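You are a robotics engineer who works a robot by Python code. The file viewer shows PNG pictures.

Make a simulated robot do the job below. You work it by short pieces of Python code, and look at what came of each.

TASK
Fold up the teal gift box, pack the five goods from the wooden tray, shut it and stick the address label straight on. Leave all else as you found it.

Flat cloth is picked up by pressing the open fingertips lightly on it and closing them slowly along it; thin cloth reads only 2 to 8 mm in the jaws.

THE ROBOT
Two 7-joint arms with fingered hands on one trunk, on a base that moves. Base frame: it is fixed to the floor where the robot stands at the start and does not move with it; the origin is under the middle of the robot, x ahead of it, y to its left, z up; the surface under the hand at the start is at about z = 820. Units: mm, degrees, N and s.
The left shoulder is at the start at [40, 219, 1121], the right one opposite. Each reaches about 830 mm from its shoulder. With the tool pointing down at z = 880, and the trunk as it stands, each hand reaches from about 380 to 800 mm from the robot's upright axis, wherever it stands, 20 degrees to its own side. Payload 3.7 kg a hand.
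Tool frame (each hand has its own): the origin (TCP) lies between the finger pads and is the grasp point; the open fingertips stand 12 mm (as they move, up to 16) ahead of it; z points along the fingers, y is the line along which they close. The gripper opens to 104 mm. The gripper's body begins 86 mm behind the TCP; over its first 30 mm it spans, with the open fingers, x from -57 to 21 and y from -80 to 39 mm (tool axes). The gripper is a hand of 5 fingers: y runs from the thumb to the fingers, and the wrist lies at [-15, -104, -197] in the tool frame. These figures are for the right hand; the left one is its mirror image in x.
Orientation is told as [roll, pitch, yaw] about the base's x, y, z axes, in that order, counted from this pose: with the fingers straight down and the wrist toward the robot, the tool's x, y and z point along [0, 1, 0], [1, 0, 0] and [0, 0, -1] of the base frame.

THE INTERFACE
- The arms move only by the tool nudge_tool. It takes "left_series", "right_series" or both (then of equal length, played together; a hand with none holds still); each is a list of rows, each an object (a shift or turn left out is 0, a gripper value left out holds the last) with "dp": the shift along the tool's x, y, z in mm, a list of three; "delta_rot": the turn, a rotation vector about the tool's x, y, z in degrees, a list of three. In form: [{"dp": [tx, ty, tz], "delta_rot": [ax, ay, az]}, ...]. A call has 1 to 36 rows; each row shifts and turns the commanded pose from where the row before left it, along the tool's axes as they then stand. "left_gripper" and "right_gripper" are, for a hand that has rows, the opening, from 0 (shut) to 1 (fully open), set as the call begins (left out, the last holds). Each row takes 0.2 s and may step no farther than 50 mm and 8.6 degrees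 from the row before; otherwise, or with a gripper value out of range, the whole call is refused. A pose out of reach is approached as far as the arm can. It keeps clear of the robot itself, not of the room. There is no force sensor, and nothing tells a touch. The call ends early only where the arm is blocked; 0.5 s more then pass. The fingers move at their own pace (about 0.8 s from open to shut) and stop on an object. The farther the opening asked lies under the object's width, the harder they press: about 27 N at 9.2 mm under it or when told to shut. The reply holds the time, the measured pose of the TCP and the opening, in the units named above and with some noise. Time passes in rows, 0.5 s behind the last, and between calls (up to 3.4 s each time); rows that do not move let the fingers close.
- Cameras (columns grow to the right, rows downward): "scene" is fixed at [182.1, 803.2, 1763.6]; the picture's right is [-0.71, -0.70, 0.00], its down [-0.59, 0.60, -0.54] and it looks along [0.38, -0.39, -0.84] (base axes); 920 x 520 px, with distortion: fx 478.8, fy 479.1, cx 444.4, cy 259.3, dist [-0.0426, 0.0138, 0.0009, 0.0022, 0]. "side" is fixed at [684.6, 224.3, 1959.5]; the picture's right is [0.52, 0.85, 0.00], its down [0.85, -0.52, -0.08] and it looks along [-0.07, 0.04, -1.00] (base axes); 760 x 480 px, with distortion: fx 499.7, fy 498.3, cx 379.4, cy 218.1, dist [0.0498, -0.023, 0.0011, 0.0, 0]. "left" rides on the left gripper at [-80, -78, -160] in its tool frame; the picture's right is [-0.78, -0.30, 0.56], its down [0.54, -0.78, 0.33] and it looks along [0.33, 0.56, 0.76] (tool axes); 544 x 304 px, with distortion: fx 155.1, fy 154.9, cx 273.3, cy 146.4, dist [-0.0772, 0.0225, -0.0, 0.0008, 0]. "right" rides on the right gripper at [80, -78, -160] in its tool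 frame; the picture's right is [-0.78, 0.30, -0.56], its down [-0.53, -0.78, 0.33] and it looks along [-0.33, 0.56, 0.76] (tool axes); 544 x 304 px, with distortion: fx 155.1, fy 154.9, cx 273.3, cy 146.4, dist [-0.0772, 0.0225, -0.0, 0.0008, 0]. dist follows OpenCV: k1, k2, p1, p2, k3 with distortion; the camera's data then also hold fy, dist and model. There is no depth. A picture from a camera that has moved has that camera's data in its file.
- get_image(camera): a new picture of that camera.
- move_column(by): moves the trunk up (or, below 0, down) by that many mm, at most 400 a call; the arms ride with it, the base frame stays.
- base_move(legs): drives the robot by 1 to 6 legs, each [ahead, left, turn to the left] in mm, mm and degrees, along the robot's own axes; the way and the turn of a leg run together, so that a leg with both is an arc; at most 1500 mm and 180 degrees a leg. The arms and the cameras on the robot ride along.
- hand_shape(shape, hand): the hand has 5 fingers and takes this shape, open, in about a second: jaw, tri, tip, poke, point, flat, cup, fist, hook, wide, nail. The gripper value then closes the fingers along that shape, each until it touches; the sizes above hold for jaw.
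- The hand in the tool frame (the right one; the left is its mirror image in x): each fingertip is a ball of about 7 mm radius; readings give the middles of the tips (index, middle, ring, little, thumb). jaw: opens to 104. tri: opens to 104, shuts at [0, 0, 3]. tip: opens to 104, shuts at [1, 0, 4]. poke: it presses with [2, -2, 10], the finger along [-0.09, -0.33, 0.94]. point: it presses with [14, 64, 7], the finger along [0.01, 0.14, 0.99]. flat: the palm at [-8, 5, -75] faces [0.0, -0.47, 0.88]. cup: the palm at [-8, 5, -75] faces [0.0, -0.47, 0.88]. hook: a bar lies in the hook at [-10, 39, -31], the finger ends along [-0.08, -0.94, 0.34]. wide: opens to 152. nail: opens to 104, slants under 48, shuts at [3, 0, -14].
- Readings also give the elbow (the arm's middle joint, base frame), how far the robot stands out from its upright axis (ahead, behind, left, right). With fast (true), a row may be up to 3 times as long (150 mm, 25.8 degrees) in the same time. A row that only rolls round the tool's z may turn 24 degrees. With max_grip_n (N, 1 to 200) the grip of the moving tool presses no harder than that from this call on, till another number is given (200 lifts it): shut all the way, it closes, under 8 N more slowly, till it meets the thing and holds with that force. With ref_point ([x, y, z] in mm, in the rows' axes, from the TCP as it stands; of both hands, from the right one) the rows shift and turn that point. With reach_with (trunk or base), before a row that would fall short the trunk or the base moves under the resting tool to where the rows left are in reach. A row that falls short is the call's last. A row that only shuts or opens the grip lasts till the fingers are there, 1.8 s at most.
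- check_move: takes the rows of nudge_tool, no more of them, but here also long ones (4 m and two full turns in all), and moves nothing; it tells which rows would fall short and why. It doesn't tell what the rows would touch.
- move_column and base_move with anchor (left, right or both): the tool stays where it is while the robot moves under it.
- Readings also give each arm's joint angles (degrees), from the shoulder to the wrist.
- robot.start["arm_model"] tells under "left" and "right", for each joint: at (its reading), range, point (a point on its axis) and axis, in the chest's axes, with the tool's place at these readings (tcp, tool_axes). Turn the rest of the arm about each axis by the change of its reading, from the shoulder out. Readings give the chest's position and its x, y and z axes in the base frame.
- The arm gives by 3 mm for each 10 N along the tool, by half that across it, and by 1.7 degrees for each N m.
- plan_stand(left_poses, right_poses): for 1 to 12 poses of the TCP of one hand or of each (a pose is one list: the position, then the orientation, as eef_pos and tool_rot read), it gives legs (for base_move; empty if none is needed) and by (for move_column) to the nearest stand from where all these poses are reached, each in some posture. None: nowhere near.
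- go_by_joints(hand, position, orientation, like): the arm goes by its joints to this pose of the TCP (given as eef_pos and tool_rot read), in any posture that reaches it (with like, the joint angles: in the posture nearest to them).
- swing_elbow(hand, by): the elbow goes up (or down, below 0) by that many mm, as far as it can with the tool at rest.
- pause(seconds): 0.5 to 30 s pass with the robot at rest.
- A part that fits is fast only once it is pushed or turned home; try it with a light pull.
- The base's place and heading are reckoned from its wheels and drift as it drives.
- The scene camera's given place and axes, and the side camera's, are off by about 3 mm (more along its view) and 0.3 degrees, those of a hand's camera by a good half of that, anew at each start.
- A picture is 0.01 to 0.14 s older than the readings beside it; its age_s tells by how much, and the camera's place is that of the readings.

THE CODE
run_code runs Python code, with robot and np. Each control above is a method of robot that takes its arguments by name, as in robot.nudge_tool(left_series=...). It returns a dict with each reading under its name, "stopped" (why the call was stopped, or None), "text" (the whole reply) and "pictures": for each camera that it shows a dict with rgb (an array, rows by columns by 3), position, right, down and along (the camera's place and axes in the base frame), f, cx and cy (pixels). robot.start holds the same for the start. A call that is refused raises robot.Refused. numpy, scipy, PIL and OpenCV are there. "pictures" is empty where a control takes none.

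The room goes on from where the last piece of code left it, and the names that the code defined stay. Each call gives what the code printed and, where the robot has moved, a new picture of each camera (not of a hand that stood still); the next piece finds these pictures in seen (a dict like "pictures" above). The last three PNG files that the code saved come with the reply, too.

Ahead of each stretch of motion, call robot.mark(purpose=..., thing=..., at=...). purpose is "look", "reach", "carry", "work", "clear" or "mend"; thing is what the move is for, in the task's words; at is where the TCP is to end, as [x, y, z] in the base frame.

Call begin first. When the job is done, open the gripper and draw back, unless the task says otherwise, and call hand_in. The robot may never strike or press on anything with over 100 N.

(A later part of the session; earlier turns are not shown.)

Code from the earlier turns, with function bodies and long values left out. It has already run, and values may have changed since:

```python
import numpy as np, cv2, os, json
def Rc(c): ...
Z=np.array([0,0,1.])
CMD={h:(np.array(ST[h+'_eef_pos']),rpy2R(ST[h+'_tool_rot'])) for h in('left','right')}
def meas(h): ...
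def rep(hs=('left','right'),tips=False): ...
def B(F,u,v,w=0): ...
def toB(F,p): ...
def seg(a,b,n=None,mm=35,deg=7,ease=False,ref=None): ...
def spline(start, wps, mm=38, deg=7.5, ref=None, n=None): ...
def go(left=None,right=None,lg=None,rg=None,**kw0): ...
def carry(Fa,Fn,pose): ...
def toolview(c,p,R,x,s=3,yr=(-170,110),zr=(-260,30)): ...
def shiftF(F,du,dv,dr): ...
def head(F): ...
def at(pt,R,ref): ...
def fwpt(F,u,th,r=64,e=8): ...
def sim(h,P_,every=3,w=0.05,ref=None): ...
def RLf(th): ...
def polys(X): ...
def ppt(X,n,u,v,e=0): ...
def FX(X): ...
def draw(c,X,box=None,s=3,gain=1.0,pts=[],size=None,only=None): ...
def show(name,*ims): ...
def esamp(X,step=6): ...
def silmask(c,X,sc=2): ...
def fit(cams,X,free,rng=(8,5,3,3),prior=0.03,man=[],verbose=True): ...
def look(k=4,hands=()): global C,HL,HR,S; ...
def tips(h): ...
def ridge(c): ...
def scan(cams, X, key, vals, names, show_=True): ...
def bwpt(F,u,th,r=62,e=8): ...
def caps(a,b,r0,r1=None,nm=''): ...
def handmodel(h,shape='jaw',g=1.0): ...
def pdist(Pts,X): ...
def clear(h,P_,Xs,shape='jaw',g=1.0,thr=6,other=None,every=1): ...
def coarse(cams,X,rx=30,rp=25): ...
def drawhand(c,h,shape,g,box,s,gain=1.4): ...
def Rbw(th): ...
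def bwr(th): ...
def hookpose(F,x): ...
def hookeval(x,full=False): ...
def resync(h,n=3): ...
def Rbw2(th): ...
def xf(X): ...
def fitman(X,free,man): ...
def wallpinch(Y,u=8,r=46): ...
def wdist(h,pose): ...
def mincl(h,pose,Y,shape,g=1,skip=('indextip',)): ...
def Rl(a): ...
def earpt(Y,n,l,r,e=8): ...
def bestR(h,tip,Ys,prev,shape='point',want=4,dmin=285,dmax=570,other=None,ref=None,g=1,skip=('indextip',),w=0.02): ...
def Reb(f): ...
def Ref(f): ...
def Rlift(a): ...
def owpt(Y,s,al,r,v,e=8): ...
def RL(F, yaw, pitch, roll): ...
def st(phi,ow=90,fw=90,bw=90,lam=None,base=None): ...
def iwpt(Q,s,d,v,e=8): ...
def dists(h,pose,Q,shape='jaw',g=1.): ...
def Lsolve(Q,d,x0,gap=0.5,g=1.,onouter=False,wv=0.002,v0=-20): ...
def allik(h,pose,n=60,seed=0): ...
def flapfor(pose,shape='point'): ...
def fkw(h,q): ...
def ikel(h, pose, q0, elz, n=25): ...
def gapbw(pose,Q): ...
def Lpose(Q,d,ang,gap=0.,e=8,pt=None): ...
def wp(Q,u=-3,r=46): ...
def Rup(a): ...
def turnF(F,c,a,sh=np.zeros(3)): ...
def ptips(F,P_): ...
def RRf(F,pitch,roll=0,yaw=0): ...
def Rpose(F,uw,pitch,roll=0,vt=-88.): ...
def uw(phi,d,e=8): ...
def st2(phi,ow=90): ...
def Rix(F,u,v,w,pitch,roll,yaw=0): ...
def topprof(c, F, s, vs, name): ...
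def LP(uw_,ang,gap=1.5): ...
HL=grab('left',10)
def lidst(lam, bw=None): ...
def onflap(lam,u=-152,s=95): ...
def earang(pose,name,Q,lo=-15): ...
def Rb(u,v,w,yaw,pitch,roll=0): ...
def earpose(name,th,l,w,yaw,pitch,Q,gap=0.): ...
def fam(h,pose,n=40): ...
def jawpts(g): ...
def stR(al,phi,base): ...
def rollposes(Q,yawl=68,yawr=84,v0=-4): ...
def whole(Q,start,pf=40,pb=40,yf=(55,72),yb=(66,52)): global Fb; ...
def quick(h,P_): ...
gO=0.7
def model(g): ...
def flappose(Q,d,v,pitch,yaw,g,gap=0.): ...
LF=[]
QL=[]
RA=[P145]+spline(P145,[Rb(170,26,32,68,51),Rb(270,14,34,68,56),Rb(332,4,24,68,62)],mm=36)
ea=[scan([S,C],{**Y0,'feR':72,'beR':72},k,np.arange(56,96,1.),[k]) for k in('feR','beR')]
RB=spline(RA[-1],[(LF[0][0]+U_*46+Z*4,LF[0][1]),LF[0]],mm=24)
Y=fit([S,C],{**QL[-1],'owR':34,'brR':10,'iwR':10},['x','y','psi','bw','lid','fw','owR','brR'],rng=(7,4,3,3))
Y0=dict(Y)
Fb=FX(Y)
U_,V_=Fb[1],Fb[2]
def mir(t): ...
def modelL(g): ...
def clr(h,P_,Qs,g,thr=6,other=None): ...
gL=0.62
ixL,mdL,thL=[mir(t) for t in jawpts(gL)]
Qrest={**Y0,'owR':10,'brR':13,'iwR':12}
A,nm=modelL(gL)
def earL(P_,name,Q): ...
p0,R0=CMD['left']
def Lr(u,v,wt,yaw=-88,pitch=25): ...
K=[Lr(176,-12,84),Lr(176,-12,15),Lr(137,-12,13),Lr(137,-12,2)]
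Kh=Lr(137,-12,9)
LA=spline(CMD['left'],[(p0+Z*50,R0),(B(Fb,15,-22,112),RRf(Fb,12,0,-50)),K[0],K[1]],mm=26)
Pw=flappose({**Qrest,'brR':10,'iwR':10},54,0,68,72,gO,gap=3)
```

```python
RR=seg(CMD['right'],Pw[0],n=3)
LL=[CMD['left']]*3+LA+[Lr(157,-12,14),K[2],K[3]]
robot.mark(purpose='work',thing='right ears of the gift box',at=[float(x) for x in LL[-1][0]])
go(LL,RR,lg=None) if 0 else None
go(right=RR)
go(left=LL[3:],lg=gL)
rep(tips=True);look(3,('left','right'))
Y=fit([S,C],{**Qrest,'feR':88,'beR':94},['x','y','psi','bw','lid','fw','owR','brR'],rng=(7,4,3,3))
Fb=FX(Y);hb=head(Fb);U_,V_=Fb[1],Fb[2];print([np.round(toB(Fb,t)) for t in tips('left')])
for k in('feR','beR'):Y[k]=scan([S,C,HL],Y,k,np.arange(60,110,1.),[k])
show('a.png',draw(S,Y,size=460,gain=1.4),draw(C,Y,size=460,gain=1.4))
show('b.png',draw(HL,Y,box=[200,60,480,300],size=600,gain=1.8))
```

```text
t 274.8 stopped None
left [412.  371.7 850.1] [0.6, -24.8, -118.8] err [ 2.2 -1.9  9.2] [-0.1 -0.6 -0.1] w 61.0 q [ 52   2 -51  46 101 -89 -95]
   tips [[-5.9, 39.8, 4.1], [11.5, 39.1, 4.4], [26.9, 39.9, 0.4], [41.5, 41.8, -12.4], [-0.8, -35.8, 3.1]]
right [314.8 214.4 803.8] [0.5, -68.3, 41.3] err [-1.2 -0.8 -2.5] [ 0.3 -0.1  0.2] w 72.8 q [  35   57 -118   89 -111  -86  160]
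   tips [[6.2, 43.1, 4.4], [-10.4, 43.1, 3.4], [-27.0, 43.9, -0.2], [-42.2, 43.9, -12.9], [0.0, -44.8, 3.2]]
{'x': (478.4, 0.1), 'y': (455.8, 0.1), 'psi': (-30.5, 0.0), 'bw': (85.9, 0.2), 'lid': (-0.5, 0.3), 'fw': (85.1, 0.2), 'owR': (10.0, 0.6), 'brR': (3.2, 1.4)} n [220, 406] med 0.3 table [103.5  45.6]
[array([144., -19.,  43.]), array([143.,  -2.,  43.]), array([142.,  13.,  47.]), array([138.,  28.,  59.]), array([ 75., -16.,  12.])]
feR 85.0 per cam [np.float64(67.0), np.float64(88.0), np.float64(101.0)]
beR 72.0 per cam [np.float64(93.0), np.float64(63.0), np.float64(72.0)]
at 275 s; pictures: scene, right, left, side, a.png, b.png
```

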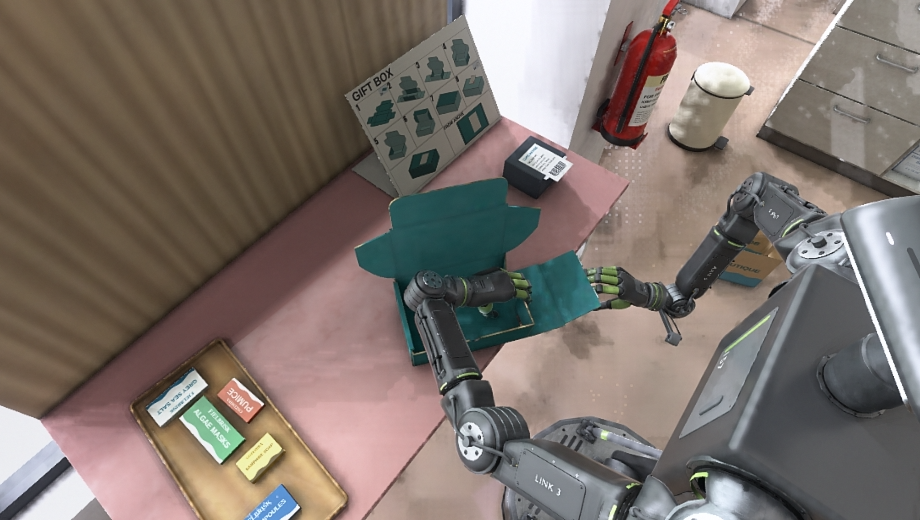

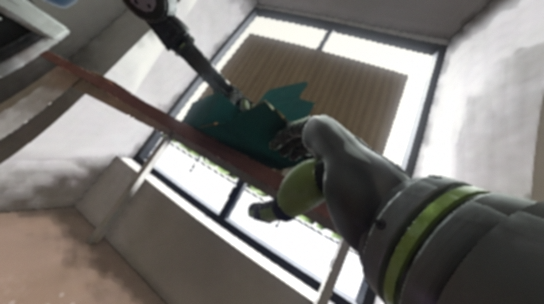

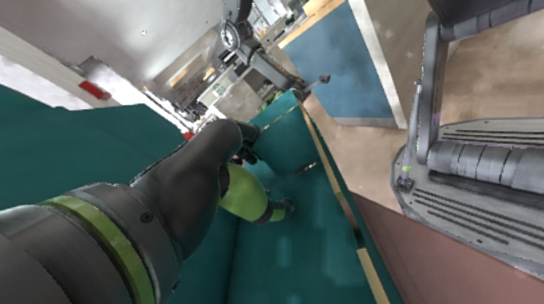

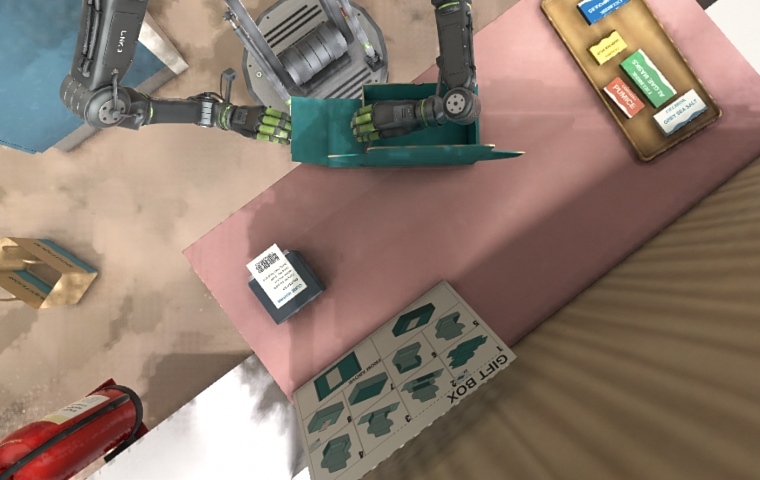

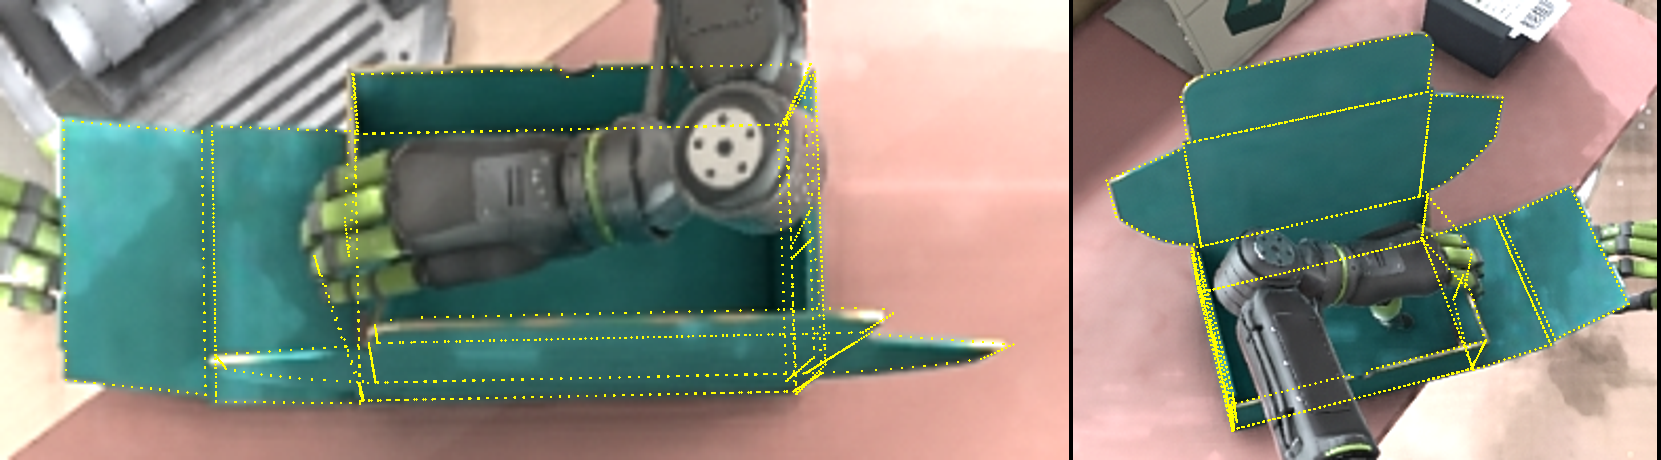

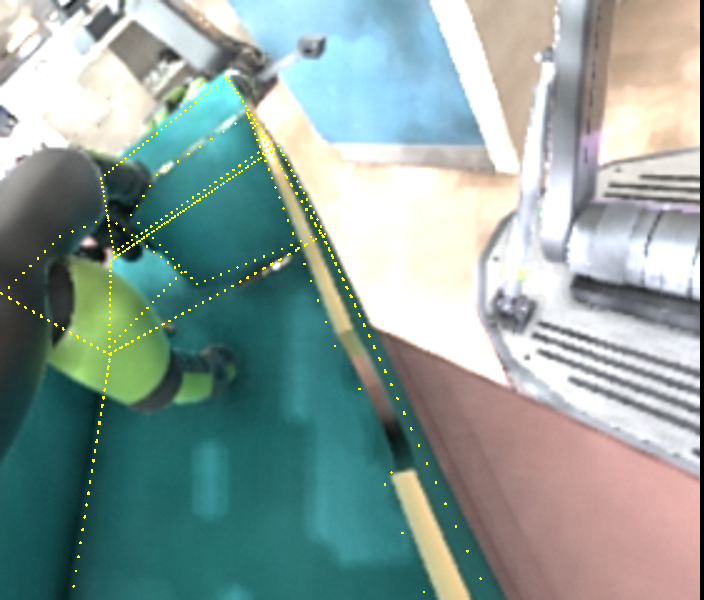

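```python
Y0={**Y,'feR':85,'beR':87}
LF=[];QL=[]
for al,ph_,p in((14,20,68),(22,25,67),(31,29,66),(39,32,65),(47,35,64)):
    Q={**Y0,'owR':al,'brR':ph_/2,'iwR':ph_/2};r=flappose(Q,54,0,p,72+al/12,gO);LF.append(r[0]);QL.append(Q);print(al,r[1:],np.round(toB(Fb,r[0][0])))
RR=spline(CMD['right'],LF,mm=20)
clr('right',LF,QL,gO,4,other=([meas('left')],gL))
t_=quick('right',RR);print(t_);assert 'every row' in t_
robot.mark(purpose='work',thing='right side wall of the gift box',at=[float(x) for x in RR[-1][0]])
go(right=RR)
rep(tips=True);look(3,('left','right'))
Y=fit([S,C],QL[-1],['x','y','psi','bw','lid','fw','owR','brR'],rng=(7,4,3,3))
Fb=FX(Y);hb=head(Fb);U_,V_=Fb[1],Fb[2];print([np.round(toB(Fb,t)) for t in tips('left')],[np.round(toB(Fb,t)) for t in tips('right')])
show('a.png',draw(S,Y,size=460,gain=1.4),draw(C,Y,size=460,gain=1.4))
show('b.png',draw(HL,Y,box=[200,60,400,240],size=500,gain=1.8),draw(HR,Y,box=[130,20,400,260],size=500,gain=1.8))
```

```text
14 (np.str_('index'), 80, 17) [279. -16.   1.]
22 (np.str_('index'), 53, 12) [268. -16.  28.]
31 (np.str_('index'), 54, 12) [254. -16.  50.]
39 (np.str_('index'), 55, 12) [239. -16.  67.]
47 (np.str_('indextip'), 54, 12) [221. -16.  81.]
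r 0 index-iwR 0
r 1 index-iwR 0
r 2 index-iwR 0
r 3 index-iwR 0
r 4 indextip-iwR 0
every row is in reach
t 277.4 stopped None
left [410.1 371.  850.7] [0.5, -24.9, -118.7] err [ 0.3 -2.6  9.8] [-0.1 -0.4 -0.1] w 66.8 q [ 52   2 -51  46 101 -89 -95]
   tips [[-5.9, 39.8, 4.1], [11.5, 39.1, 4.4], [26.9, 39.9, 0.4], [42.1, 41.2, -12.5], [0.1, -38.9, 1.8]]
right [352.1 272.5 899. ] [-0.2, -64.6, 45.7] err [-0.  -0.7 -1.9] [ 0.4 -0.5  0.1] w 74.5 q [  48   67 -114  113 -106  -63  154]
   tips [[6.2, 45.3, 5.2], [-10.4, 43.1, 3.4], [-27.0, 43.9, -0.2], [-42.2, 43.9, -12.9], [0.0, -44.8, 3.2]]
{'x': (478.4, 0.1), 'y': (456.0, 0.1), 'psi': (-30.5, 0.0), 'bw': (85.9, 0.2), 'lid': (-0.4, 0.3), 'fw': (85.2, 0.2), 'owR': (49.9, 0.4), 'brR': (14.9, 0.7)} n [221, 410] med 0.32 table [103.6  45.8]
[array([146., -21.,  44.]), array([145.,  -3.,  43.]), array([143.,  12.,  47.]), array([139.,  27.,  60.]), array([ 73., -17.,  13.])] [array([197., -16., 118.]), array([204.,  -1., 116.]), array([211.,  15., 119.]), array([225.,  27., 124.]), array([238., -20.,  37.])]
at 277 s; pictures: scene, right, left, side, a.png, b.png
```

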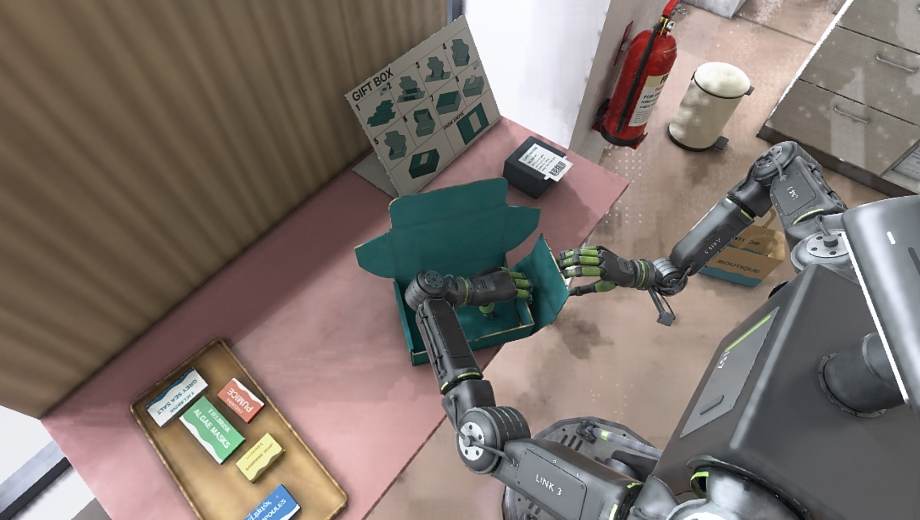

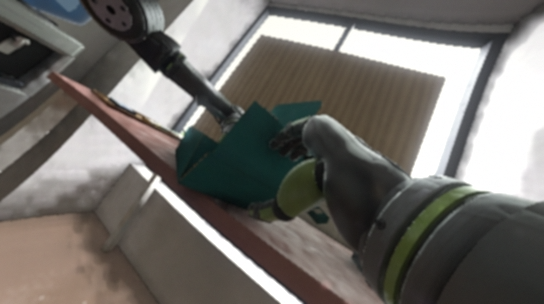

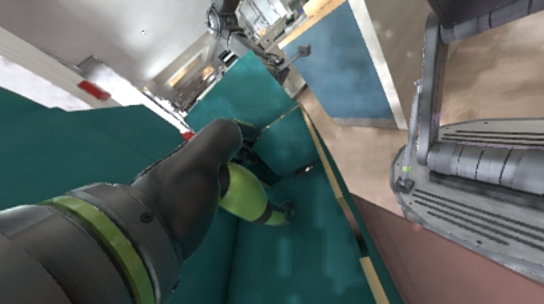

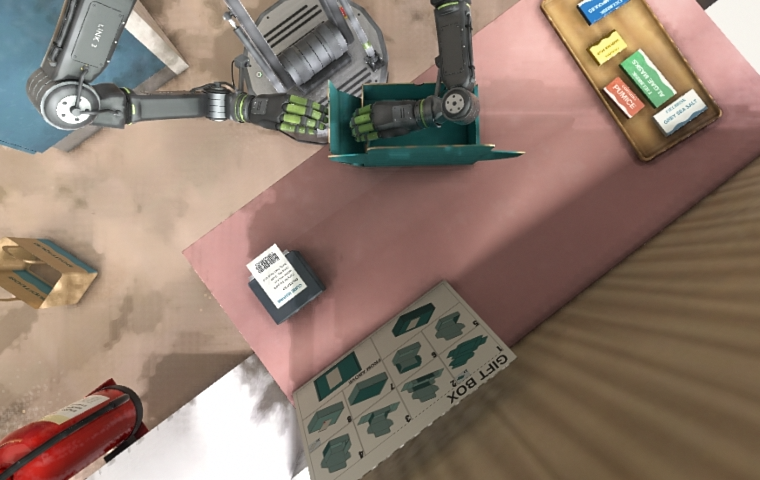

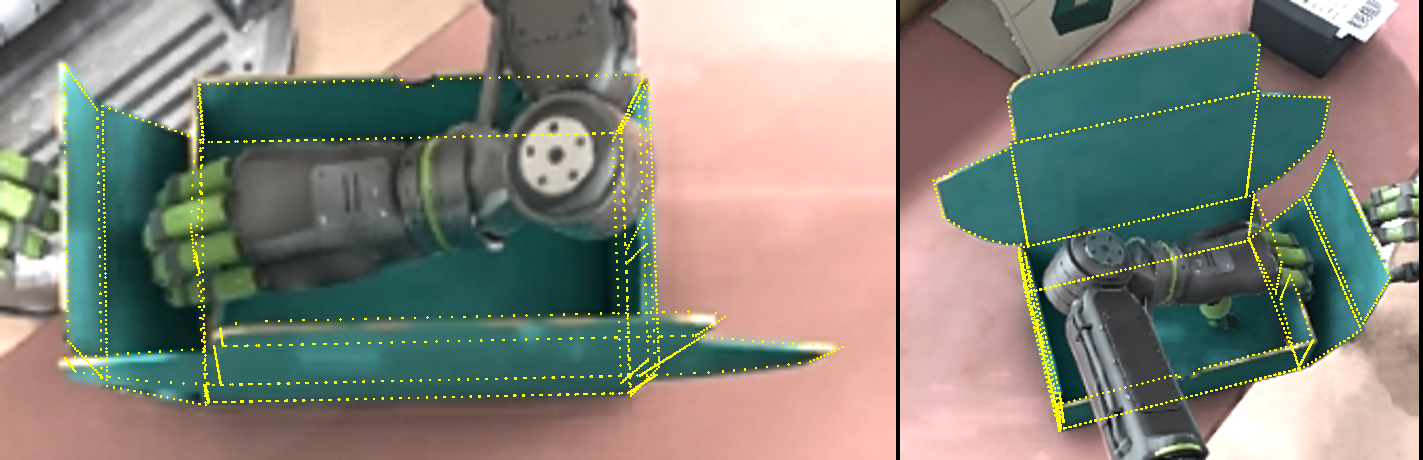

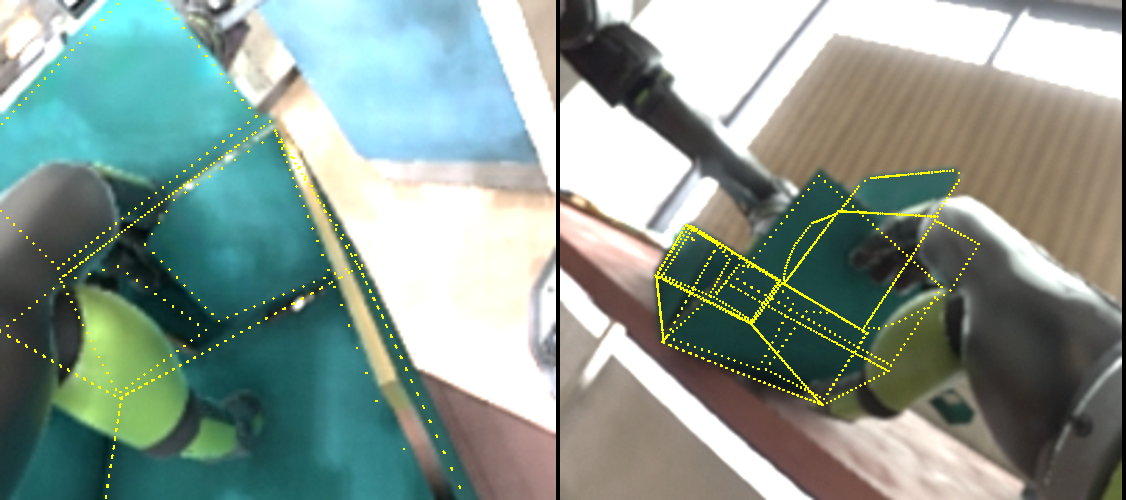

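```python
Y0={**Y,'feR':83,'beR':83}
def Lf(u,w,pitch,v=-12,yaw=-86): return at(B(Fb,u,v,w),RRf(Fb,pitch,0,yaw),(ixL+mdL)/2)
Rhold=RRf(Fb,1,0,-80);phold=B(Fb,-44,-8,4)
LL=spline(CMD['left'],[Lf(148,62,25),Lf(146,100,24),Lf(100,106,18),(phold+Z*40+U_*12,RRf(Fb,4,0,-81)),(phold+Z*14,Rhold)],mm=28)+[(phold+Z*4,Rhold),(phold,Rhold)]
clr('left',LL[:-2],Y0,gL,6,other=([meas('right')],gO))
t_=quick('left',LL);print(len(LL),t_);assert 'every row' in t_
bad=min(min((pdist(P_[0]+A[:,:3]@P_[1].T,Y0)[n]-A[:,3]).min() for n in('feR','beR','iwR','lid','iwL','fw')) for P_ in LL[2:]);print(bad);assert bad>3
robot.mark(purpose='reach',thing='floor of the gift box',at=[float(x) for x in phold])
go(left=LL)
rep(tips=True);look(3,('left','right'))
Y=fit([S,C],Y0,['x','y','psi','bw','lid','fw','owR','brR'],rng=(7,4,3,3))
Fb=FX(Y);hb=head(Fb);U_,V_=Fb[1],Fb[2];print([np.round(toB(Fb,t)) for t in tips('left')],[np.round(toB(Fb,t)) for t in tips('right')])
for k in('feR','beR'):Y[k]=scan([S,C],Y,k,np.arange(66,100,1.),[k])
show('a.png',draw(S,Y,size=460,gain=1.4),draw(C,Y,size=460,gain=1.4))
show('b.png',draw(HL,Y,box=[150,0,544,304],size=700,gain=1.8))
```

```text
l 0 littletip-beR 0
l 9 middletip-fl 5
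12 every row is in reach
19.56187817801146
t 280.1 stopped None
left [494.2 494.5 833.9] [0.3, -0.4, -110.5] err [ 0.4 -3.5  9.9] [ 0.5 -0.5 -0. ] w 63.5 q [ 62   7 -56  38  88 -87 -95]
   tips [[-5.9, 39.8, 4.1], [11.5, 39.1, 4.4], [26.9, 39.9, 0.4], [43.8, 42.1, -11.7], [-1.2, -41.0, 2.9]]
right [350.5 272.3 900.1] [-0.4, -64.4, 45.9] err [-1.6 -0.9 -0.8] [ 0.2 -0.4  0.1] w 74.4 q [  48   67 -114  113 -106  -63  154]
   tips [[6.4, 44.7, 4.4], [-10.4, 43.1, 3.4], [-27.0, 43.9, -0.2], [-42.2, 43.9, -12.9], [0.0, -44.8, 3.2]]
{'x': (486.2, 0.2), 'y': (464.7, 0.3), 'psi': (-33.7, 0.1), 'bw': (79.2, 0.1), 'lid': (8.5, 0.2), 'fw': (85.3, 0.2), 'owR': (49.2, 0.9), 'brR': (12.1, 1.4)} n [289, 92] med 0.2 table [112.1  53.6]
[array([11., -6., 10.]), array([ 6., 10., 10.]), array([ 3., 25., 14.]), array([ 2., 42., 26.]), array([-69., -20.,  11.])] [array([211.,  -8., 118.]), array([216.,   8., 118.]), array([222.,  24., 120.]), array([236.,  37., 125.]), array([252.,  -9.,  38.])]
feR 85.0 per cam [np.float64(86.0), np.float64(99.0)]
beR 72.0 per cam [np.float64(72.0), np.float64(98.0)]
at 280 s; pictures: scene, left, side, a.png, b.png
```

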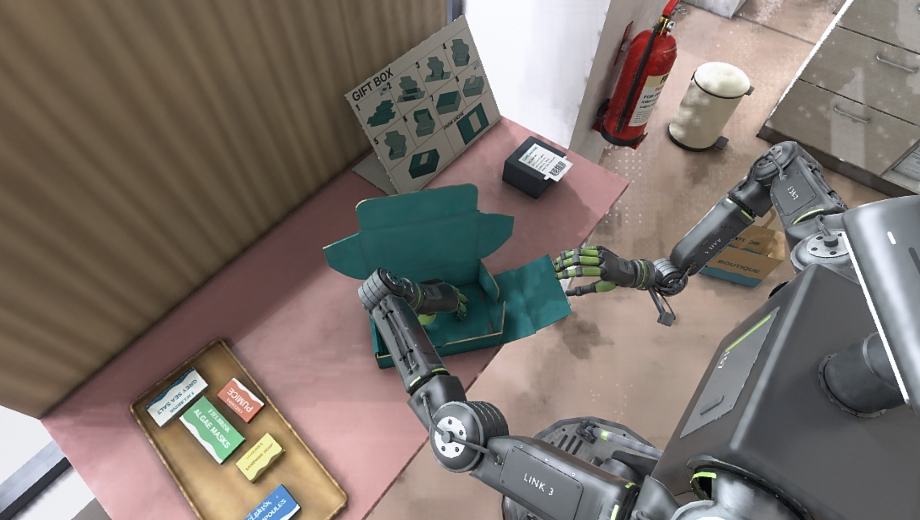

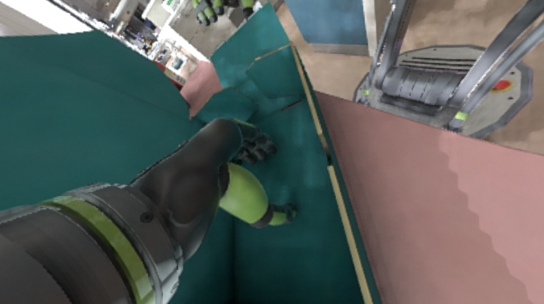

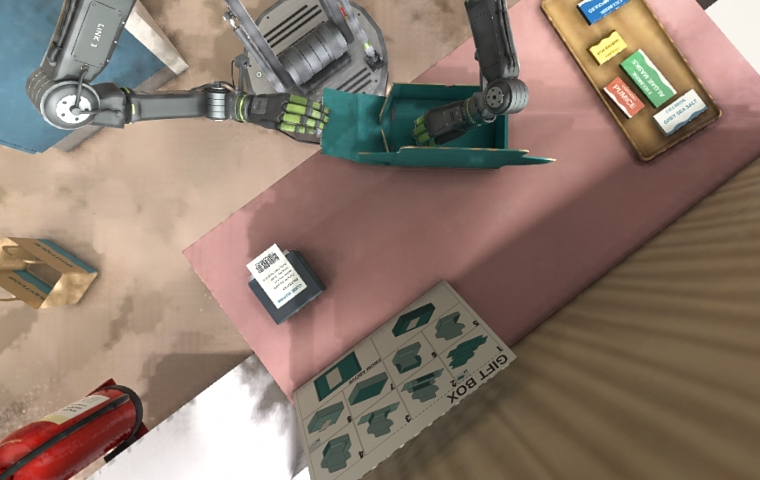

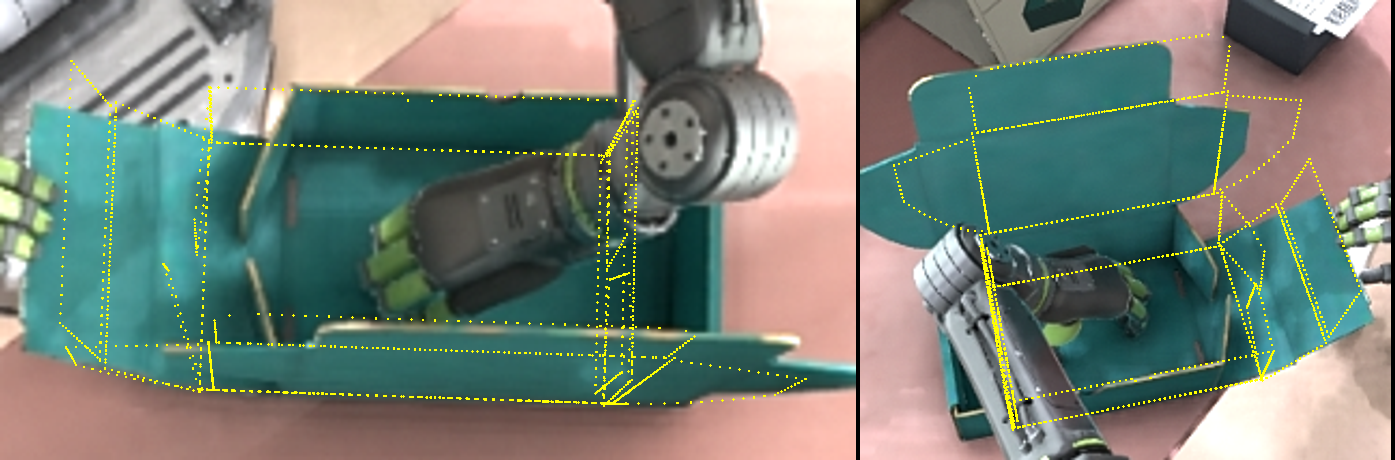

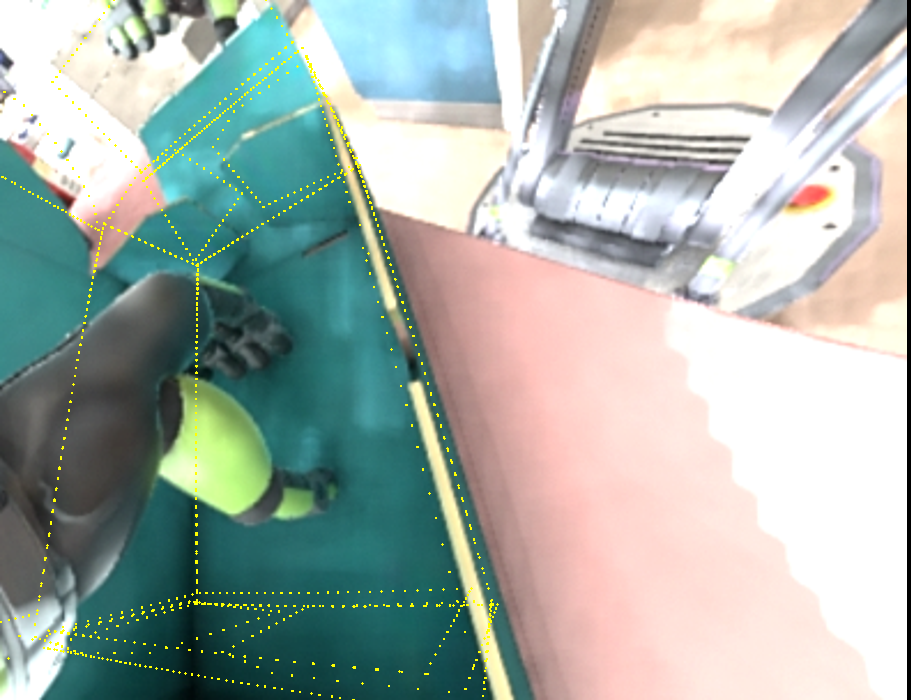

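```python
O=B(FX(Y0),-66,0,0);Y={**Y0,'x':O[0],'y':O[1],'psi':-32,'owR':25,'brR':7,'iwR':7,'feR':70,'beR':72}
Y=coarse([S,C],Y,8,3)
Y=fit([S,C],Y,['x','y','psi','bw','lid','fw','owR','brR'],rng=(7,4,3,3))
Fb=FX(Y);hb=head(Fb);U_,V_=Fb[1],Fb[2];print([np.round(toB(Fb,t)) for t in tips('left')],[np.round(toB(Fb,t)) for t in tips('right')])
for k in('feR','beR'):Y[k]=scan([S,C,HL],Y,k,np.arange(60,100,1.),[k])
show('a.png',draw(S,Y,size=460,gain=1.4),draw(C,Y,size=460,gain=1.4))
show('b.png',draw(HL,Y,box=[190,0,340,150],size=700,gain=1.8,only=[]),draw(HL,Y,box=[190,0,340,150],size=700,gain=1.8))
for n,pt in(('feR',(197.5,-82)),('beR',(197.5,84))):
    p=ppt(Y,n,*pt);print(n,np.round(toB(Fb,p),1),pdist(p[None],Y)['owR'])
```

```text
{'x': (513.8, 0.1), 'y': (506.3, 0.1), 'psi': (-33.6, 0.0), 'bw': (86.2, 0.2), 'lid': (-1.4, 0.3), 'fw': (85.2, 0.2), 'owR': (20.3, 0.5), 'brR': (5.6, 1.2)} n [243, 271] med 0.25 table [143.8  92.3]
[array([61., -6., 10.]), array([56., 10., 10.]), array([53., 25., 14.]), array([52., 42., 26.]), array([-19., -20.,  11.])] [array([261.,  -8., 118.]), array([266.,   8., 118.]), array([272.,  24., 120.]), array([286.,  36., 125.]), array([301.,  -9.,  38.])]
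feR 67.0 per cam [np.float64(67.0), np.float64(66.0), np.float64(60.0)]
beR 72.0 per cam [np.float64(72.0), np.float64(71.0), np.float64(70.0)]
feR [151.8  -9.5  10.7] [-0.67229137]
beR [145.7   7.2  11.7] [1.71937937]
at 280 s; pictures: a.png, b.png
```

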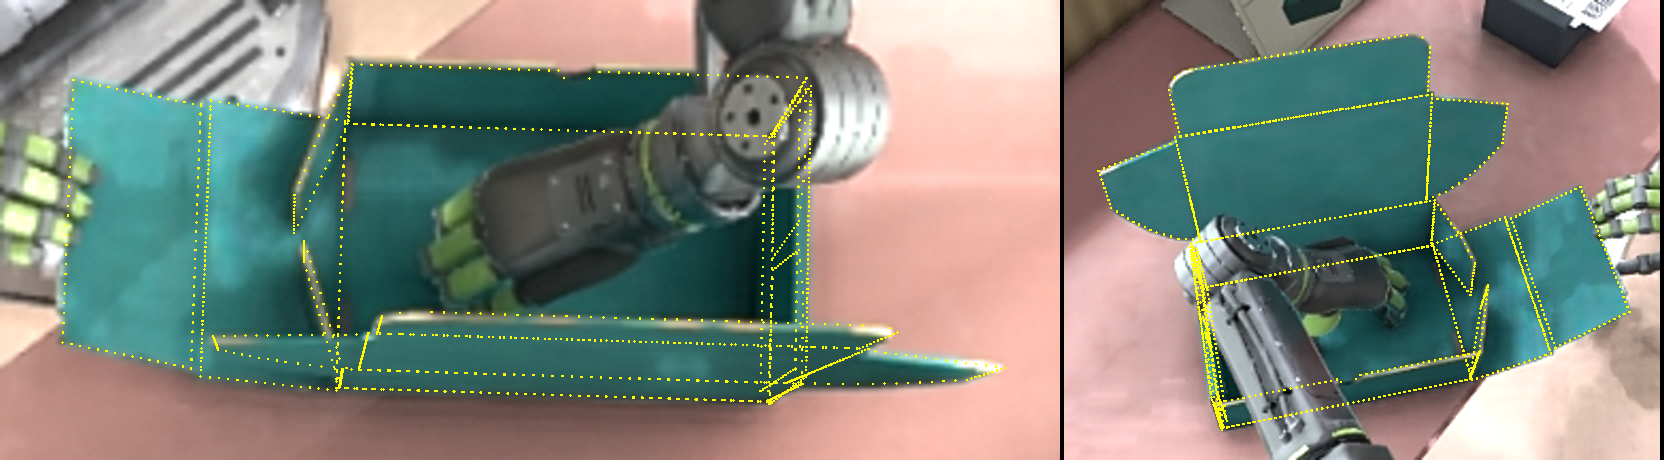

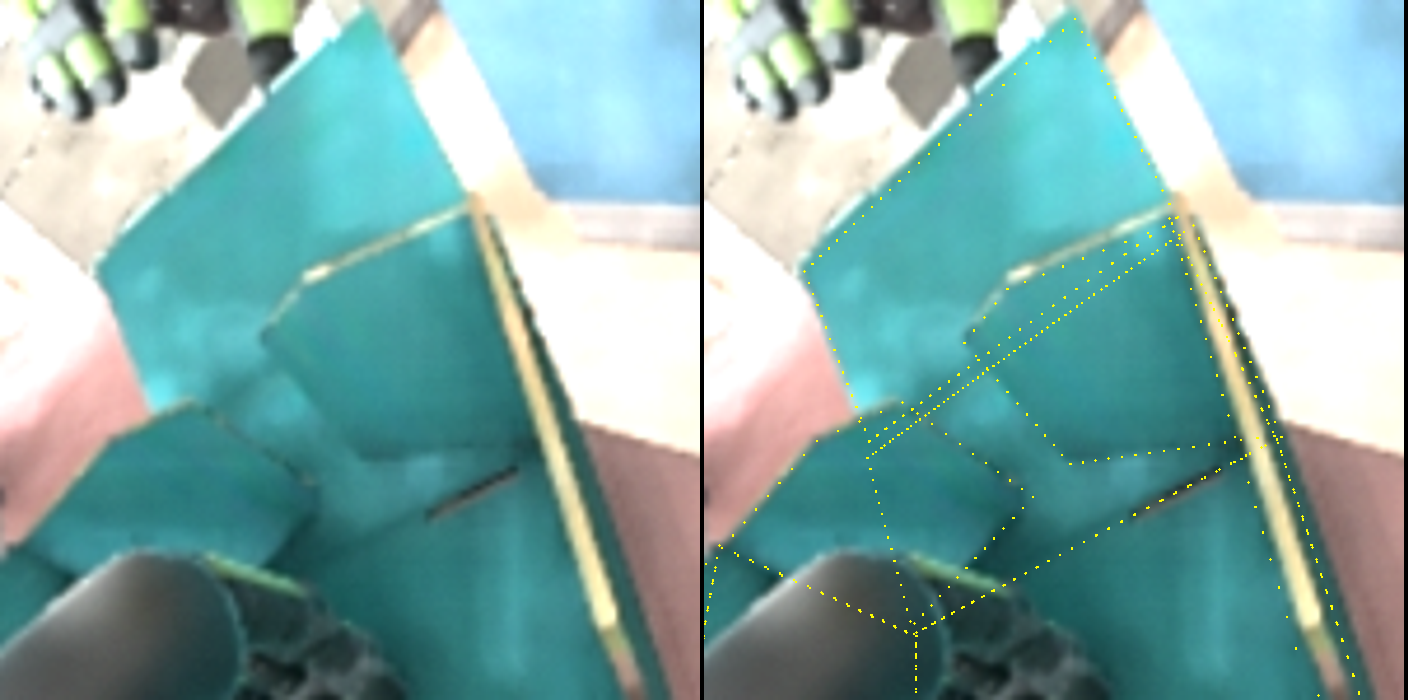

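```python
Y0=dict(Y);Y0.update(brR=6,iwR=6)
gC=0.58;AC,nmC=model(gC);AC=AC.copy();AC[nmC=='thenar',3]-=4;ixC,mdC,thC=jawpts(gC)
isf=np.array([n.startswith(('index','middle','ring','little')) for n in nmC])
def Rc_(u,w,p,v=-12,yaw=84): return at(B(Fb,u,v,w),RRf(Fb,p,0,yaw),(ixC+mdC)/2)
def flap2d(al,ph):
    a=np.radians([al,al+ph/2,al+ph]);P=[np.array([124.5,1.])]
    for L_,x in zip((82,6,82),a):P.append(P[-1]+L_*np.array([np.cos(x),np.sin(x)]))
    return np.array(P)
def segd(Q,P):
    d=1e9
    for a,b in zip(P[:-1],P[1:]):
        t=np.clip((Q-a)@(b-a)/((b-a)@(b-a)),0,1);d=np.minimum(d,np.linalg.norm(Q-a-t[:,None]*(b-a),axis=1))
    return d
def qs(poses,st0=(20.,12.)):
    al,ph=st0;out=[]
    for P_ in poses:
        W=P_[0]+AC[:,:3]@P_[1].T;q=np.array([toB(Fb,w) for w in W]);m=abs(q[:,1])<80;Q=q[m][:,[0,2]];r=AC[m,3]+1
        ea=[]
        for name,rest in(('feR',67),('beR',72)):
            t=rest
            for th in np.arange(125,rest,-1.):
                if (pdist(W[isf],{**Y0,name:th})[name]-AC[isf,3]).min()<0:t=th+1;break
            ea.append(t)
        x0=max(75*np.cos(np.radians(t))-1 for t in ea);aj=np.degrees(np.arctan2(9.8,max(x0,.01)));amax=90 if (al>32 or aj>32) else max(aj,al)
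        for _ in range(12):
            best=None
            for a in np.arange(al-3,min(al+3.1,amax+.01),1.):
                for f in np.arange(ph-4,ph+4.1,1.):
                    d=segd(Q,flap2d(a,f))-r;E=2*(a-20)**2+1.5*(f-12)**2+3000*np.sum(np.minimum(d,0)**2)
                    if best is None or E<best[0]:best=(E,a,f,d)
            if (best[1],best[2])==(al,ph):break
            _,al,ph,d=best
        d=best[3];out.append((al,ph));print(np.round(toB(Fb,P_[0]+P_[1]@mdC)),'ears',ea,'al',al,'phi',ph,[str(n) for n in np.unique(nmC[m][d<1.5])],round(d.min(),1))
    return out
C1=spline(CMD['right'],[Rc_(222,100,48),Rc_(180,72,24),Rc_(160,58,10),Rc_(128,56,6)],mm=14,deg=5,ref=mdC)
C2=spline(C1[-1],[Rc_(124,70,6),Rc_(116,100,8),Rc_(92,126,10),Rc_(64,134,10)],mm=12,ref=mdC)
o=qs(C1+C2)
```

```text
[253.   4. 110.] ears [67, 72] al 20.0 phi 12.0 [] 23.7
[240.   0. 106.] ears [67, 72] al 20.0 phi 12.0 [] 19.6
[228.  -3. 102.] ears [67, 72] al 20.0 phi 12.0 [] 13.7
[218.  -4.  98.] ears [67, 72] al 20.0 phi 12.0 [] 7.4
[209.  -5.  93.] ears [67, 72] al 20.0 phi 12.0 ['thumb'] 0.6
[201.  -5.  87.] ears [67, 72] al 20.0 phi 17.0 ['thumb'] 0.0
[193.  -4.  81.] ears [67, 72] al 20.0 phi 25.0 ['thenar'] 0.9
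[185.  -4.  75.] ears [67, 72] al 20.0 phi 38.0 ['thenar'] 0.5
[178.  -4.  70.] ears [67, 72] al 20.0 phi 46.0 ['thenar'] -0.0
[172.  -4.  64.] ears [67, 72] al 20.0 phi 53.0 ['thenar'] 0.2
[166.  -4.  59.] ears [67, 72] al 20.0 phi 60.0 ['thenar'] 0.0
[155.  -4.  57.] ears [np.float64(76.0), 72] al 23.0 phi 66.0 ['thenar'] 0.9
[142.  -4.  56.] ears [np.float64(89.0), np.float64(84.0)] al 31.0 phi 65.0 ['palm', 'thenar'] -0.0
[129.  -4.  56.] ears [np.float64(101.0), np.float64(96.0)] al 34.0 phi 73.0 ['palm', 'thenar', 'thumb', 'thumbtip'] -0.6
[126.  -4.  66.] ears [np.float64(101.0), np.float64(96.0)] al 42.0 phi 61.0 ['palm', 'thenar'] -0.2
[123.  -4.  77.] ears [np.float64(100.0), np.float64(93.0)] al 51.0 phi 46.0 ['palm', 'thenar'] 0.1
[121.  -4.  88.] ears [67, 72] al 56.0 phi 37.0 ['thenar'] 0.7
[117.  -4.  99.] ears [67, 72] al 56.0 phi 38.0 ['thenar'] 0.0
[112.  -4. 109.] ears [67, 72] al 50.0 phi 47.0 ['thenar', 'thumb', 'thumbtip'] 0.5
[104.  -4. 117.] ears [67, 72] al 57.0 phi 38.0 ['thenar', 'thumb', 'thumbtip'] 0.8
[ 96.  -4. 124.] ears [67, 72] al 63.0 phi 32.0 ['thumb', 'thumbtip'] -0.0
[ 86.  -4. 129.] ears [67, 72] al 68.0 phi 32.0 ['thumb', 'thumbtip'] 0.2
[ 76.  -4. 132.] ears [67, 72] al 70.0 phi 40.0 ['thumb', 'thumbtip'] -0.0
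[ 65.  -4. 134.] ears [67, 72] al 74.0 phi 43.0 ['thumb', 'thumbtip'] 0.1
at 280 s; pictures: none, as the robot has not moved
```

```python
C2=spline(C1[-1],[Rc_(124,72,6),Rc_(116,100,8),Rc_(90,127,10),Rc_(58,136,10)],mm=16,ref=mdC)
C1=spline(CMD['right'],[Rc_(222,100,48),Rc_(182,72,24),Rc_(162,57,10),Rc_(130,55,6)],mm=18,deg=6.5,ref=mdC)
for P_ in C1[-3:]+C2[::2]:
    W=P_[0]+AC[:,:3]@P_[1].T;A2,_=modelL(gL);pl,Rl_=meas('left');W2=pl+A2[:,:3]@Rl_.T
    print(round(((np.linalg.norm(W[:,None]-W2,axis=2)-A2[:,3]).min(1)-AC[:,3]).min()),{n:round((pdist(W,Y0)[n]-AC[:,3]).min()) for n in('sfR','lid','fw','table')})
t_=quick('right',C1+C2);print(len(C1),len(C2),t_);assert 'every row' in t_
robot.mark(purpose='work',thing='right ears and right side wall of the gift box',at=[float(x) for x in C1[-1][0]])
go(right=C1,rg=gC)
rep(tips=True);look(3,('left','right'))
Y=fit([S,C],{**Y0,'owR':34,'brR':36,'iwR':36,'feR':100,'beR':95},['x','y','psi','bw','lid','fw'],rng=(5,4,3,3))
Fb=FX(Y);hb=head(Fb);U_,V_=Fb[1],Fb[2];print([np.round(toB(Fb,t)) for t in tips('right')])
show('a.png',draw(S,Y,size=460,gain=1.4),draw(C,Y,size=460,gain=1.4))
show('b.png',draw(HL,Y,box=[190,0,340,150],size=600,gain=1.8),draw(HR,Y,box=[150,60,400,304],size=600,gain=1.8))
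```

```text
69 {'sfR': 44, 'lid': 61, 'fw': 61, 'table': 43}
53 {'sfR': 43, 'lid': 50, 'fw': 55, 'table': 41}
36 {'sfR': 43, 'lid': 44, 'fw': 53, 'table': 42}
36 {'sfR': 44, 'lid': 44, 'fw': 55, 'table': 56}
40 {'sfR': 47, 'lid': 47, 'fw': 59, 'table': 83}
34 {'sfR': 52, 'lid': 49, 'fw': 68, 'table': 104}
27 {'sfR': 58, 'lid': 50, 'fw': 70, 'table': 115}
11 8 every row is in reach
t 282.7 stopped None
left [494.3 495.  834.4] [0.3, -0.5, -110.2] err [ 0.5 -3.  10.4] [ 0.4 -0.5  0.3] w 66.1 q [ 63   8 -59  39  90 -86 -94]
   tips [[-5.9, 39.8, 4.1], [11.5, 39.1, 4.4], [26.9, 39.9, 0.4], [43.8, 42.1, -11.7], [-0.7, -39.9, 2.5]]
right [405.  376.8 875.3] [-0.1, -5.8, 50.7] err [-1.1 -0.9  0.5] [-0.2  0.1  0.3] w 64.0 q [  98   36 -131  117   24  -30   79]
   tips [[6.0, 36.9, 3.7], [-10.6, 37.2, 4.1], [-27.0, 35.9, 0.0], [-41.0, 35.9, -10.2], [-1.0, -43.8, 2.0]]
{'x': (514.0, 0.1), 'y': (506.4, 0.1), 'psi': (-33.7, 0.0), 'bw': (86.1, 0.2), 'lid': (-1.2, 0.3), 'fw': (85.4, 0.2)} n [233, 260] med 0.32 table [144.1  92.3]
[array([131., -21.,  55.]), array([132.,  -5.,  55.]), array([135.,  12.,  59.]), array([138.,  25.,  69.]), array([212., -22.,  49.])]
at 284 s; pictures: scene, right, side, a.png, b.png
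```

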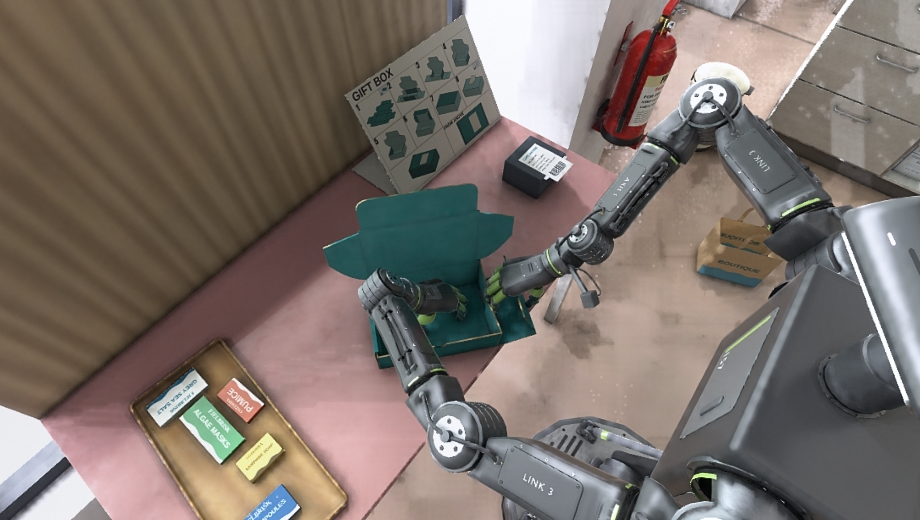

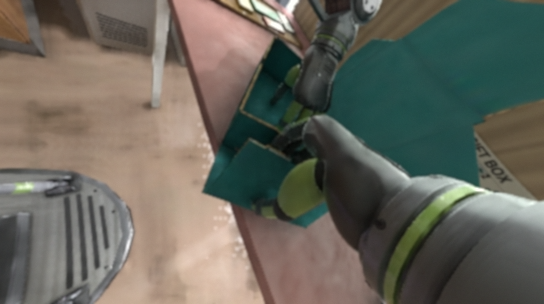

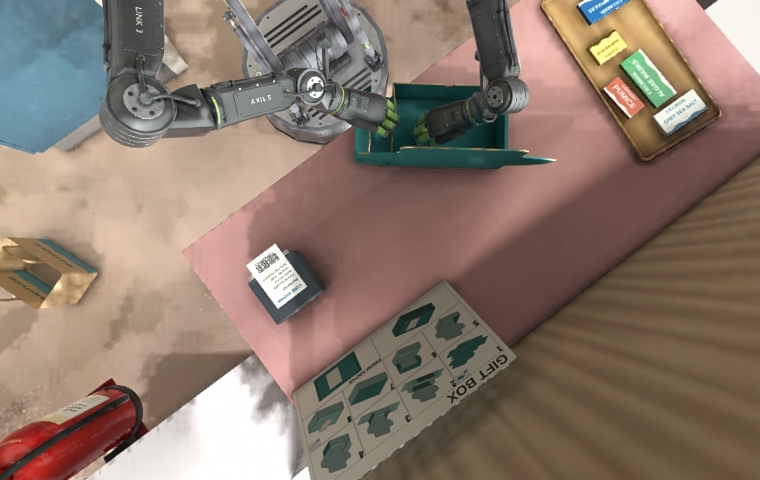

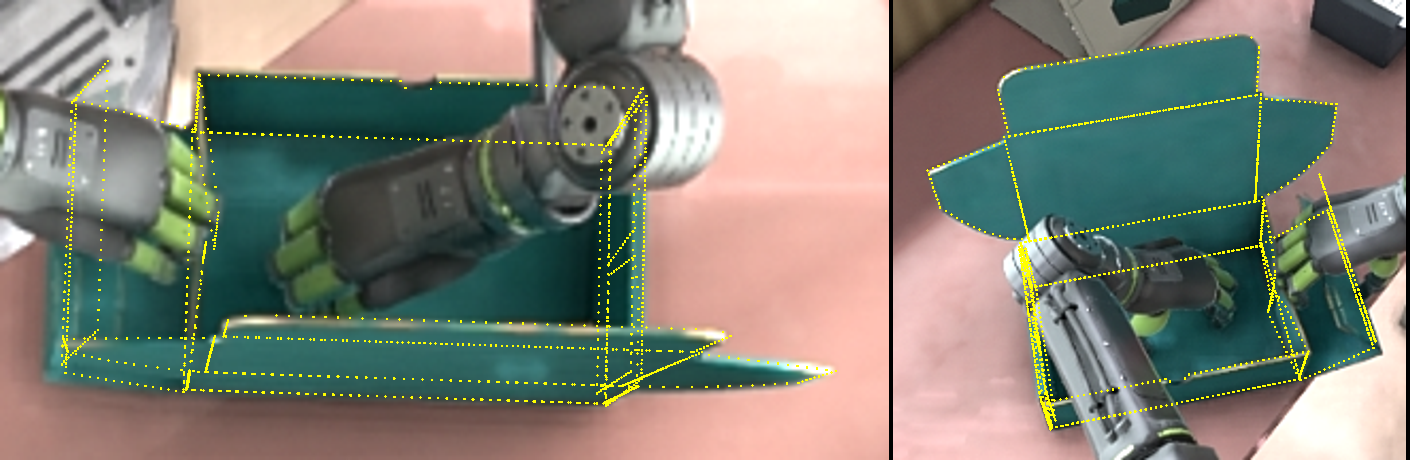

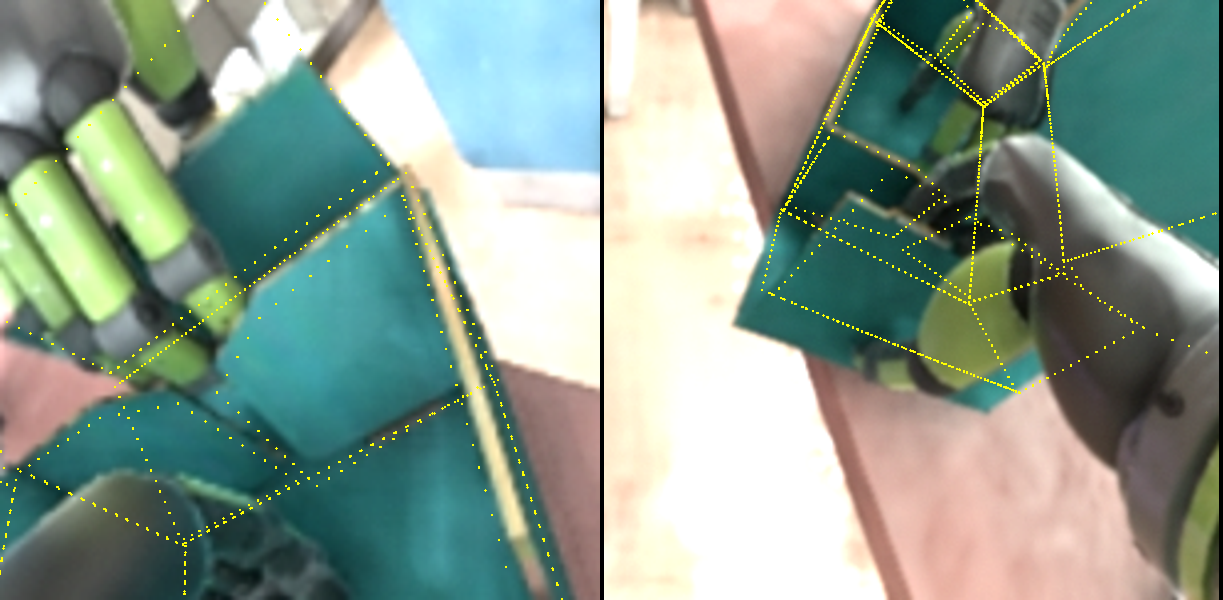

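```python
import inspect
look(6,('left','right'))
rep(tips=False)
Y1={**Y,'owR':24,'brR':45,'iwR':45}
a=draw(S,Y1,size=700,gain=1.2,only=['owR','iwR','brR','feR','beR','fl']);b=draw(C,Y1,size=700,gain=1.2,only=['owR','iwR','brR','feR','beR','fl'])
show('a.png',a,b)
show('b.png',draw(HR,Y1,box=[0,0,544,304],s=2.5,only=['owR','iwR','brR','feR','beR']))
show('c.png',draw(HL,Y1,box=[0,0,544,304],s=2.5,only=['owR','iwR','brR','feR','beR']))
```

```text
t 282.7 stopped None
left [494.3 495.  834.4] [0.3, -0.5, -110.2] err [ 0.5 -3.  10.4] [ 0.4 -0.5  0.3] w 66.1 q [ 63   8 -59  39  90 -86 -94]
right [405.  376.8 875.3] [-0.1, -5.8, 50.7] err [-1.1 -0.9  0.5] [-0.2  0.1  0.3] w 64.0 q [  98   36 -131  117   24  -30   79]
at 284 s; pictures: b.png, c.png
```

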